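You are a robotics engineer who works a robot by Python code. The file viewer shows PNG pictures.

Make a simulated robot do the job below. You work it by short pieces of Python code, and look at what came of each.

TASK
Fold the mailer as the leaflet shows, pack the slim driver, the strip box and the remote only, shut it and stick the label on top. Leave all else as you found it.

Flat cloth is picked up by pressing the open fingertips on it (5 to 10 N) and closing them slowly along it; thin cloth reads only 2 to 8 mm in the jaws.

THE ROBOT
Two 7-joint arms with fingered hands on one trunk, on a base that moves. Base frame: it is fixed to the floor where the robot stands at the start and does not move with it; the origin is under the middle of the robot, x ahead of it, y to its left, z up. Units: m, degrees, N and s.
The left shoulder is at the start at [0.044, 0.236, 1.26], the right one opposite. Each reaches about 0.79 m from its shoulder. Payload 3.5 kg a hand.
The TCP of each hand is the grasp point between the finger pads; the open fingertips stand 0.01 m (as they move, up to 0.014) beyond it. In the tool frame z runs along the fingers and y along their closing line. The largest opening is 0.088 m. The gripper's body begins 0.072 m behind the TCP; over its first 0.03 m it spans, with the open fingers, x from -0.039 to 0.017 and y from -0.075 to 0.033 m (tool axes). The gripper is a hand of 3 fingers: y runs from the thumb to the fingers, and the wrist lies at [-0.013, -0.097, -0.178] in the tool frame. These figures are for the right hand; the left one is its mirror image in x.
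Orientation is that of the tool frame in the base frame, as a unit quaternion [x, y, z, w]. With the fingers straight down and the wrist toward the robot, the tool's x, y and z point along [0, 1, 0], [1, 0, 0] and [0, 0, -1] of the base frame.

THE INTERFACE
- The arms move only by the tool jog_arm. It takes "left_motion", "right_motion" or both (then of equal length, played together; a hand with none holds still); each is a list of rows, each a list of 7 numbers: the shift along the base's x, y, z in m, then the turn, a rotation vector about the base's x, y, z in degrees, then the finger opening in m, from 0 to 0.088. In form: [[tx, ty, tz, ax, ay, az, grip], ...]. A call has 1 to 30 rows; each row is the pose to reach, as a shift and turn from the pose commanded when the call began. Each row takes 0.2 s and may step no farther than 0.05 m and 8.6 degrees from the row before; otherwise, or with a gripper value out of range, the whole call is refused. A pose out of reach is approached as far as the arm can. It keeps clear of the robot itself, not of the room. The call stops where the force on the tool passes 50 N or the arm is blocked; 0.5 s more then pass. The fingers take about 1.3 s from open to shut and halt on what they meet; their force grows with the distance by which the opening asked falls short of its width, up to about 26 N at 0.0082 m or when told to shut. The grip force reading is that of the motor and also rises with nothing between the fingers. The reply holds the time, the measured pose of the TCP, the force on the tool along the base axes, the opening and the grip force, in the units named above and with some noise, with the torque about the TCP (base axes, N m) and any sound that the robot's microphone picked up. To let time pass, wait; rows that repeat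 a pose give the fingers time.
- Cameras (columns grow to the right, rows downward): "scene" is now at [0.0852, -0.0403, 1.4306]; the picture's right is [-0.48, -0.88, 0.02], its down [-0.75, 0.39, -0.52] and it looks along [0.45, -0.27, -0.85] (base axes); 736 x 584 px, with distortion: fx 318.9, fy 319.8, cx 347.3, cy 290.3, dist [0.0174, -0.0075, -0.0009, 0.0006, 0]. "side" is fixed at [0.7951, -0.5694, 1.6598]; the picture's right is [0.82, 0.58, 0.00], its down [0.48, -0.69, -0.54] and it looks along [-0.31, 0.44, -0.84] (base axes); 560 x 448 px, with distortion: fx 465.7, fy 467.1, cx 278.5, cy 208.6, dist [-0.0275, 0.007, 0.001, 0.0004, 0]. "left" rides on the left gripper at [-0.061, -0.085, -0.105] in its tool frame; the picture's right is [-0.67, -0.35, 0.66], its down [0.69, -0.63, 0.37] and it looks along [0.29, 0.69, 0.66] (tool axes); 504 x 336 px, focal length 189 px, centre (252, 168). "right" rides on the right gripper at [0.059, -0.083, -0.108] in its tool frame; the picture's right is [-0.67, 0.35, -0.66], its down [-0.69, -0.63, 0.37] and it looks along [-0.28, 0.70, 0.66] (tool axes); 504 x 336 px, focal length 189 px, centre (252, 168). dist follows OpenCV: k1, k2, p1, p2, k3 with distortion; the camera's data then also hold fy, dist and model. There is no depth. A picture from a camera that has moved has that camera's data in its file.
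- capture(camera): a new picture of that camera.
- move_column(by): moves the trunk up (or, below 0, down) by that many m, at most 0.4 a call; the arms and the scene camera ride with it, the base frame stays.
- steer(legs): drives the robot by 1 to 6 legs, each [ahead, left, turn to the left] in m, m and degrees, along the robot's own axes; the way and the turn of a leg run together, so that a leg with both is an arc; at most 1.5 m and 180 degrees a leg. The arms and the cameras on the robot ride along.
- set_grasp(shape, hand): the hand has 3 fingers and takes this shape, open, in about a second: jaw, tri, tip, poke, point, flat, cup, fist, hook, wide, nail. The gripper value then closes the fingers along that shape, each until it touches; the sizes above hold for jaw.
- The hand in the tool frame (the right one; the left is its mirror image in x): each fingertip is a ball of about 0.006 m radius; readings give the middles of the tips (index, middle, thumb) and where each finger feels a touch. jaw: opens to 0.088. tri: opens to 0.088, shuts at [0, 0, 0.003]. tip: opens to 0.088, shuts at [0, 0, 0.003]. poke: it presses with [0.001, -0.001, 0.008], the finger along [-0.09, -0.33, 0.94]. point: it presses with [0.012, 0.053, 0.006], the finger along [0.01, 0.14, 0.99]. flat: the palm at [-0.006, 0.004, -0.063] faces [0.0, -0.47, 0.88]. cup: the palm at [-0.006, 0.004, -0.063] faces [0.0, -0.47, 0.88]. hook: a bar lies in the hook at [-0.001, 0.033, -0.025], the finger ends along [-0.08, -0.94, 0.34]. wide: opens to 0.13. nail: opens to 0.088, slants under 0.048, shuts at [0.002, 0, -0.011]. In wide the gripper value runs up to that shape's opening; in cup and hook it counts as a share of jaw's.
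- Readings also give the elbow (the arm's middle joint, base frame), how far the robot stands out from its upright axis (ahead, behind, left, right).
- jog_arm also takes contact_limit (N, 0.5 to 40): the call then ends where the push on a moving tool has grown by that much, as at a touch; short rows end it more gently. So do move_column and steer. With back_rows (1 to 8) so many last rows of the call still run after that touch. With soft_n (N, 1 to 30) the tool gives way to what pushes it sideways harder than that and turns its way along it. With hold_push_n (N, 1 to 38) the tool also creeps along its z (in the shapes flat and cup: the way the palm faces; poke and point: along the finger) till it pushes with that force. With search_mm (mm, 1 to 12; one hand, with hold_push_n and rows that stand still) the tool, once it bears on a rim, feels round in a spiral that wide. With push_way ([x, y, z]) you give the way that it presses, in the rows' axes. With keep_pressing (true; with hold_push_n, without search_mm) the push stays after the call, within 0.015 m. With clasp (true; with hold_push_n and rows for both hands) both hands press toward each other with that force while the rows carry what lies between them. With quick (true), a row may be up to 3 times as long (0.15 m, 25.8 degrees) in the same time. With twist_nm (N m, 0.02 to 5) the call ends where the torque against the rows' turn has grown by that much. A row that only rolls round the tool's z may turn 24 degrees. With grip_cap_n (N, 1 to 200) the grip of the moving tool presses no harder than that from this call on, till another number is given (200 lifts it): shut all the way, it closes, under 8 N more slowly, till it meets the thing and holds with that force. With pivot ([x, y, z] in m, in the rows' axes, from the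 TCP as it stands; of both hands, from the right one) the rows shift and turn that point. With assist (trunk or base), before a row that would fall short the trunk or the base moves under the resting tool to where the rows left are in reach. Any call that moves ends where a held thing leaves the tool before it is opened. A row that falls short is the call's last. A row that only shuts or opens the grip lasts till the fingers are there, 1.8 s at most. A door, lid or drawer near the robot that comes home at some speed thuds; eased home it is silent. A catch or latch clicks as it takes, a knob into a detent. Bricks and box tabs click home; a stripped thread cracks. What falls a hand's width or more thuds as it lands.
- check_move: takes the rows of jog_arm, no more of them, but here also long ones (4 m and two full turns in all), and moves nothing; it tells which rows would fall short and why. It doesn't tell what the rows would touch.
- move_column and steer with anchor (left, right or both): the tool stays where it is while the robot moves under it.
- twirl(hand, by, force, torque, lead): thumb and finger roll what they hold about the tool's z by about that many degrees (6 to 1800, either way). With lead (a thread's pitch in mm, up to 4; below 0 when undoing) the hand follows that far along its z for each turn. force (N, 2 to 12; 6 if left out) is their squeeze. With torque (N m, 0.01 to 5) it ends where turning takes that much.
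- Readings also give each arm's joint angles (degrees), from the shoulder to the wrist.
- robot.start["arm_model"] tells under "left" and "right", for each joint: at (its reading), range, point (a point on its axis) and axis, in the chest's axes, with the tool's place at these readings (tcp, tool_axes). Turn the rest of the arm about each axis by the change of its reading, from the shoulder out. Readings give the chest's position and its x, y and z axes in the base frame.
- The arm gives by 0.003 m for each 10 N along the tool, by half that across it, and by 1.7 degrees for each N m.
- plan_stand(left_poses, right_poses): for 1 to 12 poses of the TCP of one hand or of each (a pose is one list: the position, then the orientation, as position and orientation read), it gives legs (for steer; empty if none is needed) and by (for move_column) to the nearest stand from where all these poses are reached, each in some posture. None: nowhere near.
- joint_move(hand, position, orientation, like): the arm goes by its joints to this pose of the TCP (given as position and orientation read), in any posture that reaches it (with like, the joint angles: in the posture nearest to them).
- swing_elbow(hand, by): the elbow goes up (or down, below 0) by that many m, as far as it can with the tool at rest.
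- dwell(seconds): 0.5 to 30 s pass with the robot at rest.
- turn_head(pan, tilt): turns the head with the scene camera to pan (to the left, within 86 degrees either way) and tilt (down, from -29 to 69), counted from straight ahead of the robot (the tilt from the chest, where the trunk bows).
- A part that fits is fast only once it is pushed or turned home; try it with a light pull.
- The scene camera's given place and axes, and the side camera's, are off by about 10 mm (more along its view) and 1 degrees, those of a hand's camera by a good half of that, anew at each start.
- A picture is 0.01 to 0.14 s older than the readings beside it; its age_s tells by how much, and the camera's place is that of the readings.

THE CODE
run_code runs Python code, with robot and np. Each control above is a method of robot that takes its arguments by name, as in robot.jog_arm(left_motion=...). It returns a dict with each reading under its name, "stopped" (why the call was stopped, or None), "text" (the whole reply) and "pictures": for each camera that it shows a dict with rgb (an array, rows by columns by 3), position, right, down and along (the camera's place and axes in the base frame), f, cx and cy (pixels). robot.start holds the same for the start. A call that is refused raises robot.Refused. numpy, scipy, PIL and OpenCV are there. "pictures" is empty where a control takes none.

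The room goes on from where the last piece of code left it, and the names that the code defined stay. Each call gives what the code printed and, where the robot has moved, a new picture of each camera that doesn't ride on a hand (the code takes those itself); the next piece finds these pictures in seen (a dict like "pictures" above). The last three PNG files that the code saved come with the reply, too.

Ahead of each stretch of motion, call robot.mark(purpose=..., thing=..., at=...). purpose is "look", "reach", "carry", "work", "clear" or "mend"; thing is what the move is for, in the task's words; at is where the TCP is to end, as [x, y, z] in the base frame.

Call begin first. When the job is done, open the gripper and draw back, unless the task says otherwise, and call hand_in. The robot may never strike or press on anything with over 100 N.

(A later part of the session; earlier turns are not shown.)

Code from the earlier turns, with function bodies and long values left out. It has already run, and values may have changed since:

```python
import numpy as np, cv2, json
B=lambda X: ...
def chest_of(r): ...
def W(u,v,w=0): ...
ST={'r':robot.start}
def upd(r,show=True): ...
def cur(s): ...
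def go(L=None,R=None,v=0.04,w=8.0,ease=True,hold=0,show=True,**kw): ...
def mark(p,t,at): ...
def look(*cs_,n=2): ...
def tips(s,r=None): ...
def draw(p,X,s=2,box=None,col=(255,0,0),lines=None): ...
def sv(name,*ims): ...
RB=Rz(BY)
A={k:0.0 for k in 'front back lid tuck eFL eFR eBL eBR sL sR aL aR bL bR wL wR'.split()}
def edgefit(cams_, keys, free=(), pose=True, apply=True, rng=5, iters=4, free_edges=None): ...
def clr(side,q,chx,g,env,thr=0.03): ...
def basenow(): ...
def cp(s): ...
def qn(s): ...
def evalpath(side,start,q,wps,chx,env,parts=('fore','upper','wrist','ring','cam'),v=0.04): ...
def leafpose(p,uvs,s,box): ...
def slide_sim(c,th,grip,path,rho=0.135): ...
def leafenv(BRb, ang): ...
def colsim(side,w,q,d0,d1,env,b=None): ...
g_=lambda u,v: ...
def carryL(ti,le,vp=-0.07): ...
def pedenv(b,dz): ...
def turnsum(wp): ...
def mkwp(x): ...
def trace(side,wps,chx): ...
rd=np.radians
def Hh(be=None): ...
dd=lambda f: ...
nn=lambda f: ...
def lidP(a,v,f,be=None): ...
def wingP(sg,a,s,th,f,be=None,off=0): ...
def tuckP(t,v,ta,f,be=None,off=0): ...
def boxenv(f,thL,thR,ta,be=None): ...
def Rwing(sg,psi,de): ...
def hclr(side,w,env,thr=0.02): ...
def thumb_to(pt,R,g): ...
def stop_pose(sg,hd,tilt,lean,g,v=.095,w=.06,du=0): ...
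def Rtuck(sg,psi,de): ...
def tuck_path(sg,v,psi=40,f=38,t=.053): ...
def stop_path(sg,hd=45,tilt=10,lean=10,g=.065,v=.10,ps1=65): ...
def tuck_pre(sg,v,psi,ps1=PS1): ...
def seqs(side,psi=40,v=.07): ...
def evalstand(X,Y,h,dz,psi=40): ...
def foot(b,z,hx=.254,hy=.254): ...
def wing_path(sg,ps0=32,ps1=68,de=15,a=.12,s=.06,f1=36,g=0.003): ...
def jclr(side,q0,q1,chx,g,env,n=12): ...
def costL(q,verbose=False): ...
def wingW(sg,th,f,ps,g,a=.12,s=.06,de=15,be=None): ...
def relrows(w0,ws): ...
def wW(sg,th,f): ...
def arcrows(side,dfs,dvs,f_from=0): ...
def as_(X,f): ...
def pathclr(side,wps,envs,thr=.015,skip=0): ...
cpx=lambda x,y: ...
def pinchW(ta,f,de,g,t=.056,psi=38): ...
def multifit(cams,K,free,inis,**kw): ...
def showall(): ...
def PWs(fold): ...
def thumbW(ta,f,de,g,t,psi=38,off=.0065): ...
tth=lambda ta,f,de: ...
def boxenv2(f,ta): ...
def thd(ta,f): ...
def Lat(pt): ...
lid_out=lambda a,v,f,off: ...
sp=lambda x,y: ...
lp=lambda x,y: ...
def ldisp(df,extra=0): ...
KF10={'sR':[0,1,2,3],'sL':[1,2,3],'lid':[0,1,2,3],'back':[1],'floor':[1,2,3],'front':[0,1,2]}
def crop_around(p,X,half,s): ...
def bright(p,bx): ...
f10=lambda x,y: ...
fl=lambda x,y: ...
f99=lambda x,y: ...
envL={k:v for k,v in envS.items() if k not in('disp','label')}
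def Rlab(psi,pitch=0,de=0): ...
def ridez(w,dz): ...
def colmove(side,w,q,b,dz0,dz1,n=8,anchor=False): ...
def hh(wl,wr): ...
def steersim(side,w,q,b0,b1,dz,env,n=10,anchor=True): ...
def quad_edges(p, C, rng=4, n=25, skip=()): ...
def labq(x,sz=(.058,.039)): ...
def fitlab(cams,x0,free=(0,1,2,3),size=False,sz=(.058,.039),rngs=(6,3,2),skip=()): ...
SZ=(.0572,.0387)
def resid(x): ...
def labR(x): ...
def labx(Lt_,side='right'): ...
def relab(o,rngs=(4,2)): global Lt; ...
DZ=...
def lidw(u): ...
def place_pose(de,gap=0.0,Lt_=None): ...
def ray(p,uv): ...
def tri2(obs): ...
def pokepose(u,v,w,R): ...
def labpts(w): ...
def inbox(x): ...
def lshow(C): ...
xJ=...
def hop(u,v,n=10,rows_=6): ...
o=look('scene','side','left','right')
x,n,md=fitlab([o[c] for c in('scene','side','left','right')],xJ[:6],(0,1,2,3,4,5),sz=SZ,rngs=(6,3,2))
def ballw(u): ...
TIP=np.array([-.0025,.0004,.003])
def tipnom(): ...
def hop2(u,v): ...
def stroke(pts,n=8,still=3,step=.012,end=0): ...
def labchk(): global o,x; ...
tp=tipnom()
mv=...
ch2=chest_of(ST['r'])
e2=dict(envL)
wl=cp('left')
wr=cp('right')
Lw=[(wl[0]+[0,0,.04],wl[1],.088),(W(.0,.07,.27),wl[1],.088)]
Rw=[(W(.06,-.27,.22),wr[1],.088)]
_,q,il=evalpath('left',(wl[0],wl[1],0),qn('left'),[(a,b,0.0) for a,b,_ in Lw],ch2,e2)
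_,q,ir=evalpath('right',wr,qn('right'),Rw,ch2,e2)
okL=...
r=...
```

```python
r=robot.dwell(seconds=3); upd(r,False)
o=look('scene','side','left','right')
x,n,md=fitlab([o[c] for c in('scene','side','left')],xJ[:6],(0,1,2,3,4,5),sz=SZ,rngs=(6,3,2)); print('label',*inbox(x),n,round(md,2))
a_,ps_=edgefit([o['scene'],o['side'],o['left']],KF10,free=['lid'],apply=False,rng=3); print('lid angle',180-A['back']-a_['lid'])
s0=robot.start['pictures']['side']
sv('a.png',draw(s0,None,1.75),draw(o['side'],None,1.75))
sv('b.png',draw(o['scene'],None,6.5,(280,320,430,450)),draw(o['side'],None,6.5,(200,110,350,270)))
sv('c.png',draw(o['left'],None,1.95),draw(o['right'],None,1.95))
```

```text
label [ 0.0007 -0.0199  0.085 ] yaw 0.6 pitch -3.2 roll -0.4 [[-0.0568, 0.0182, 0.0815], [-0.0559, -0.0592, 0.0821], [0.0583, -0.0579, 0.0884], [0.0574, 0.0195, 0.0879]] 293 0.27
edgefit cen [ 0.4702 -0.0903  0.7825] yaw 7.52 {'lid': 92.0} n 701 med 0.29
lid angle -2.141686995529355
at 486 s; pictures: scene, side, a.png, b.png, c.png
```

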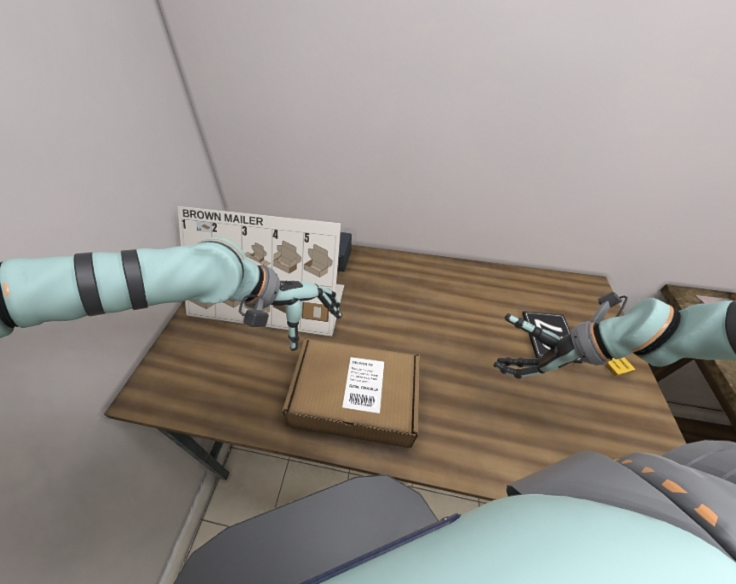

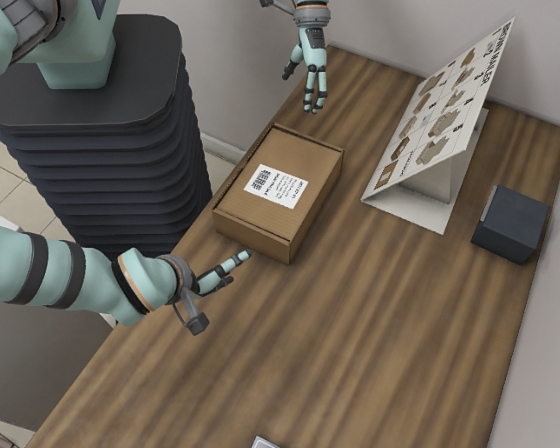

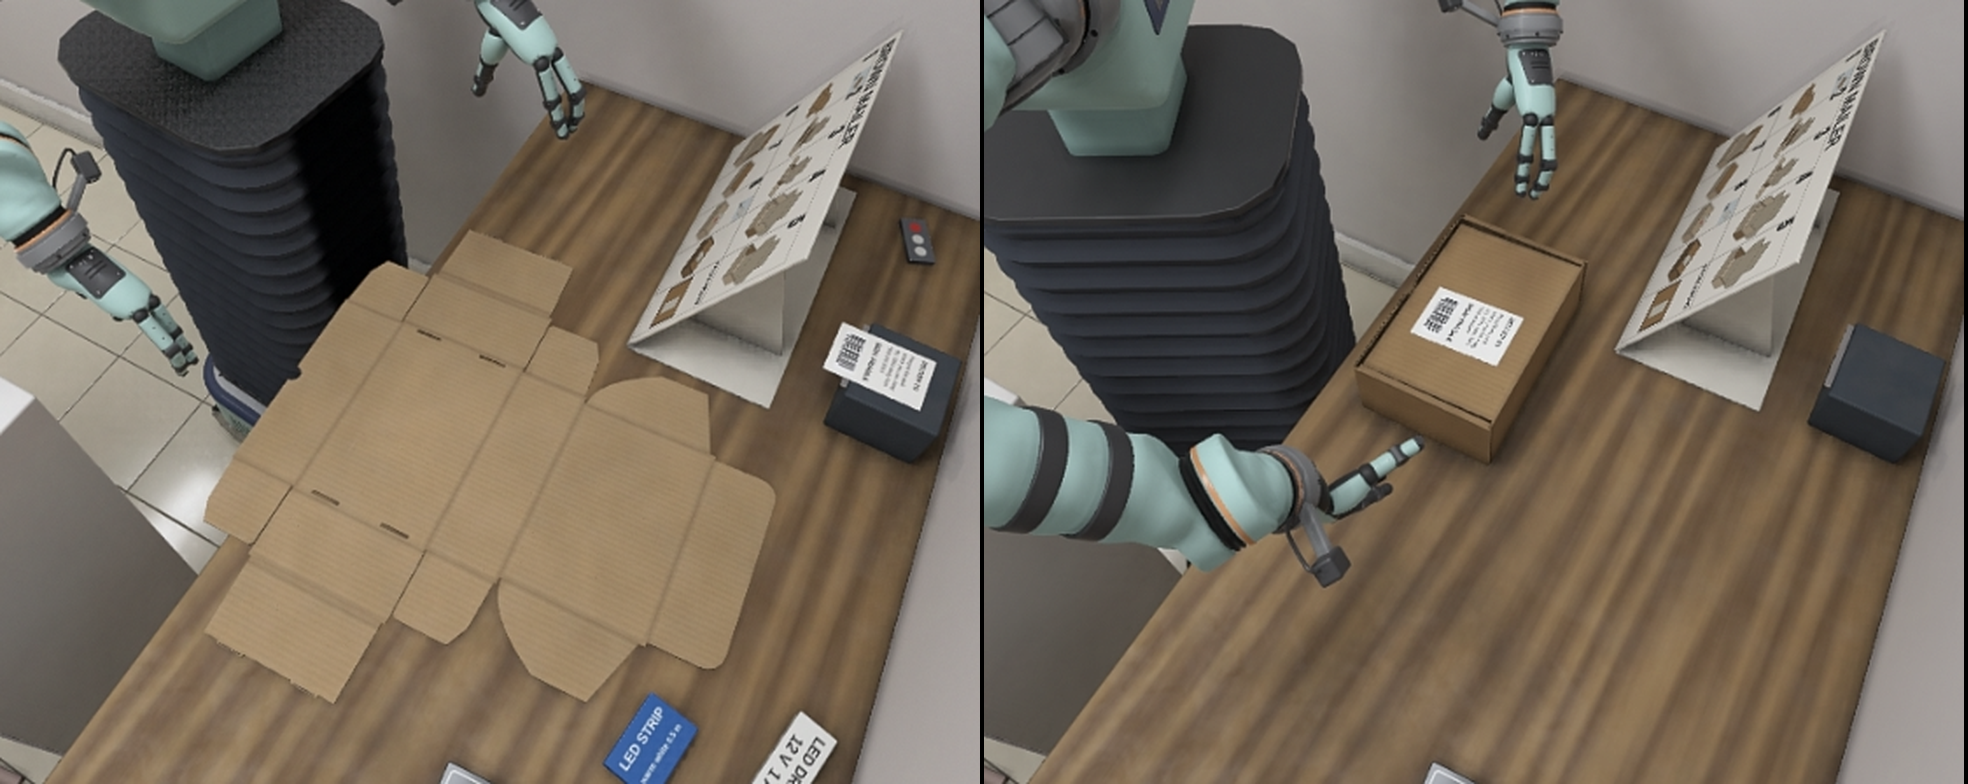

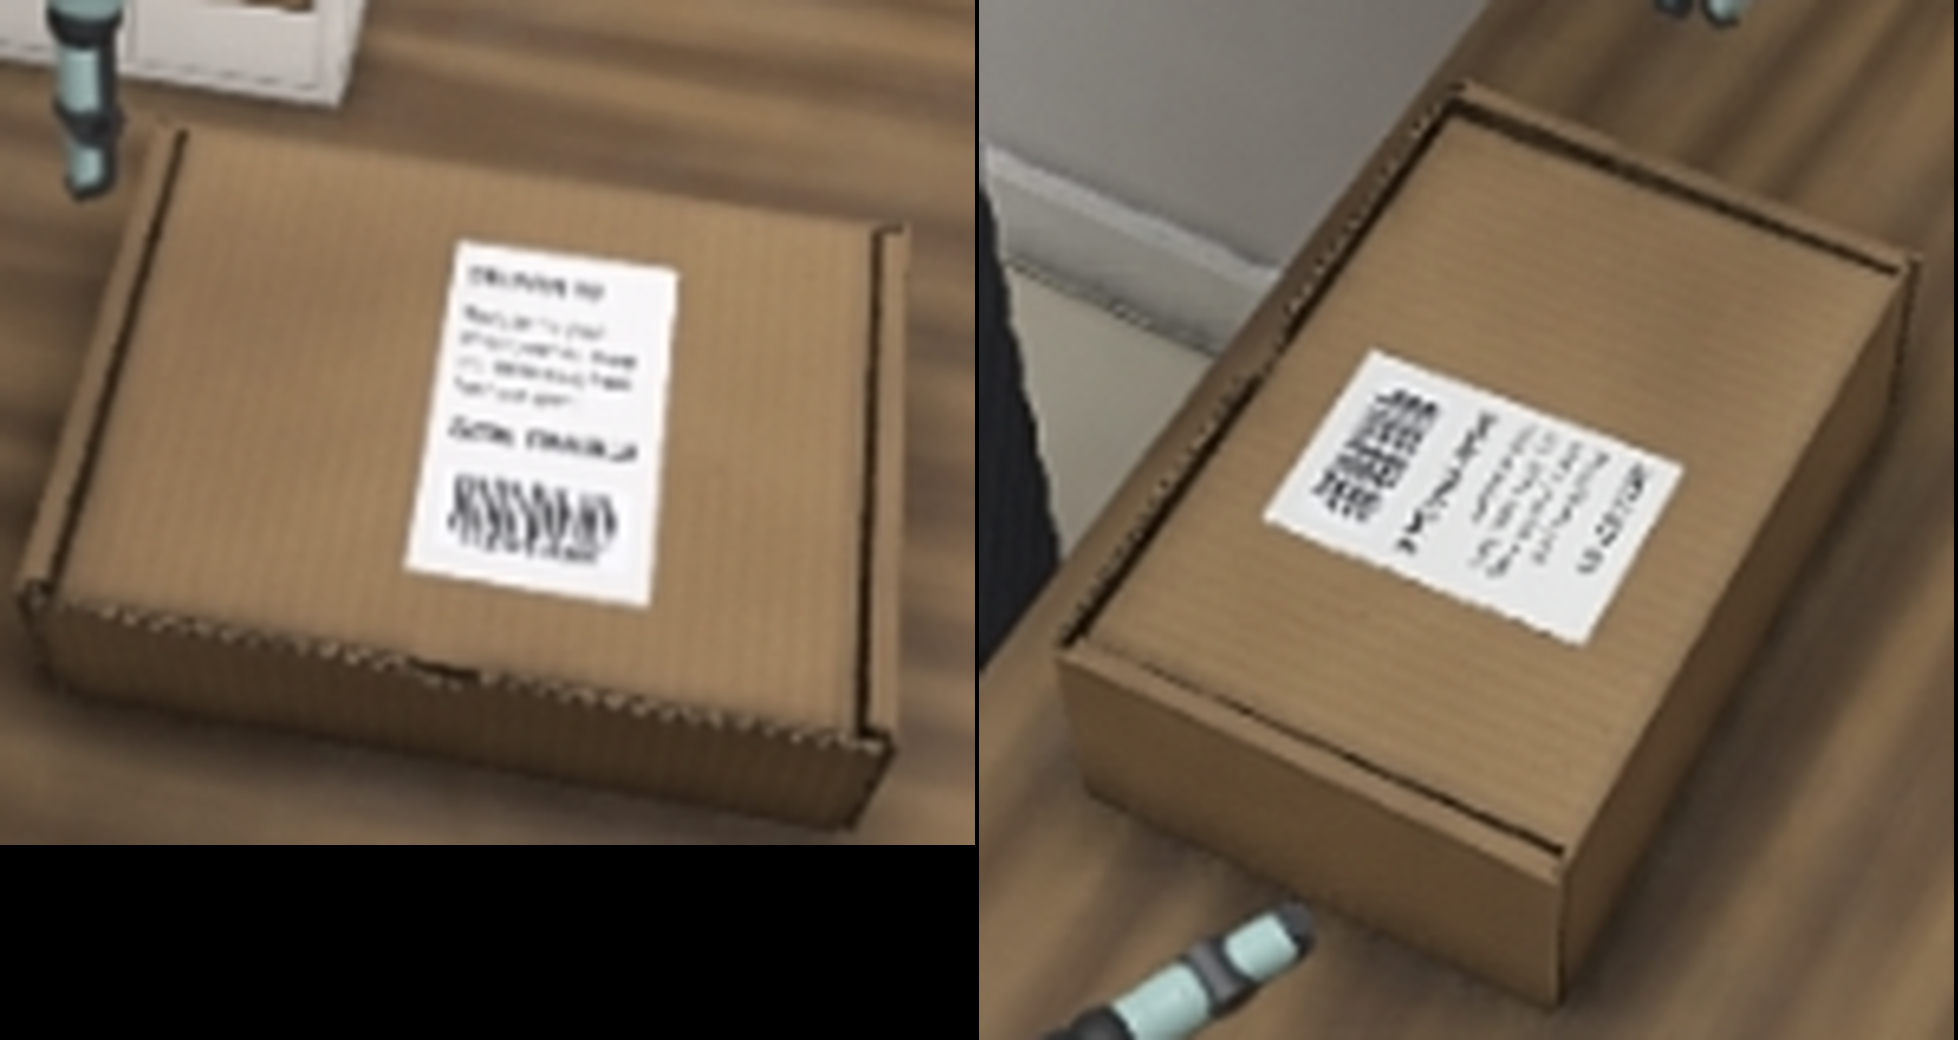

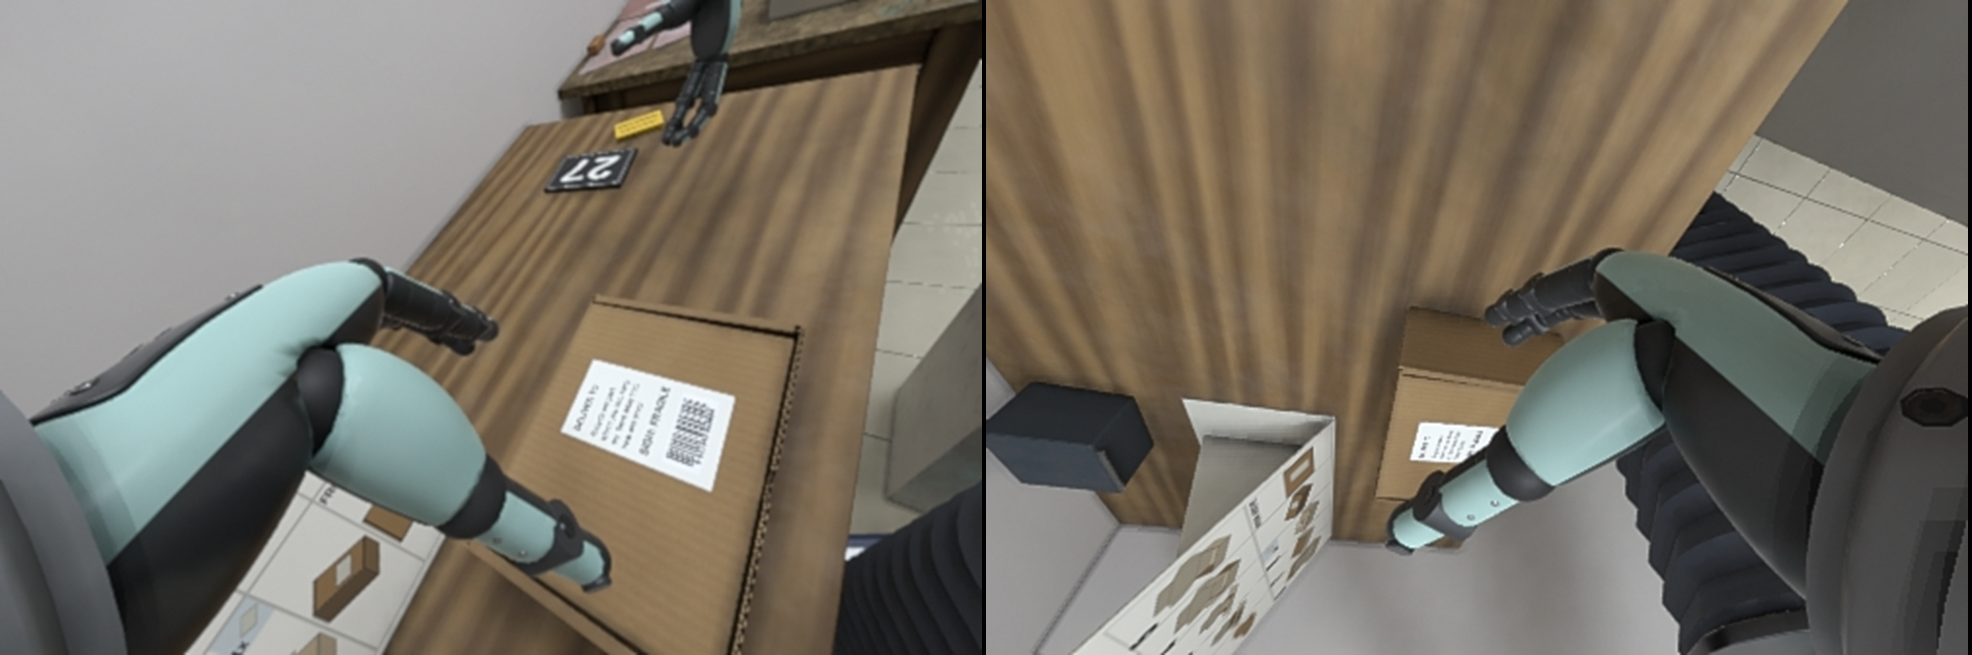

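Request:
hand_in()

```text
Handed in.
```

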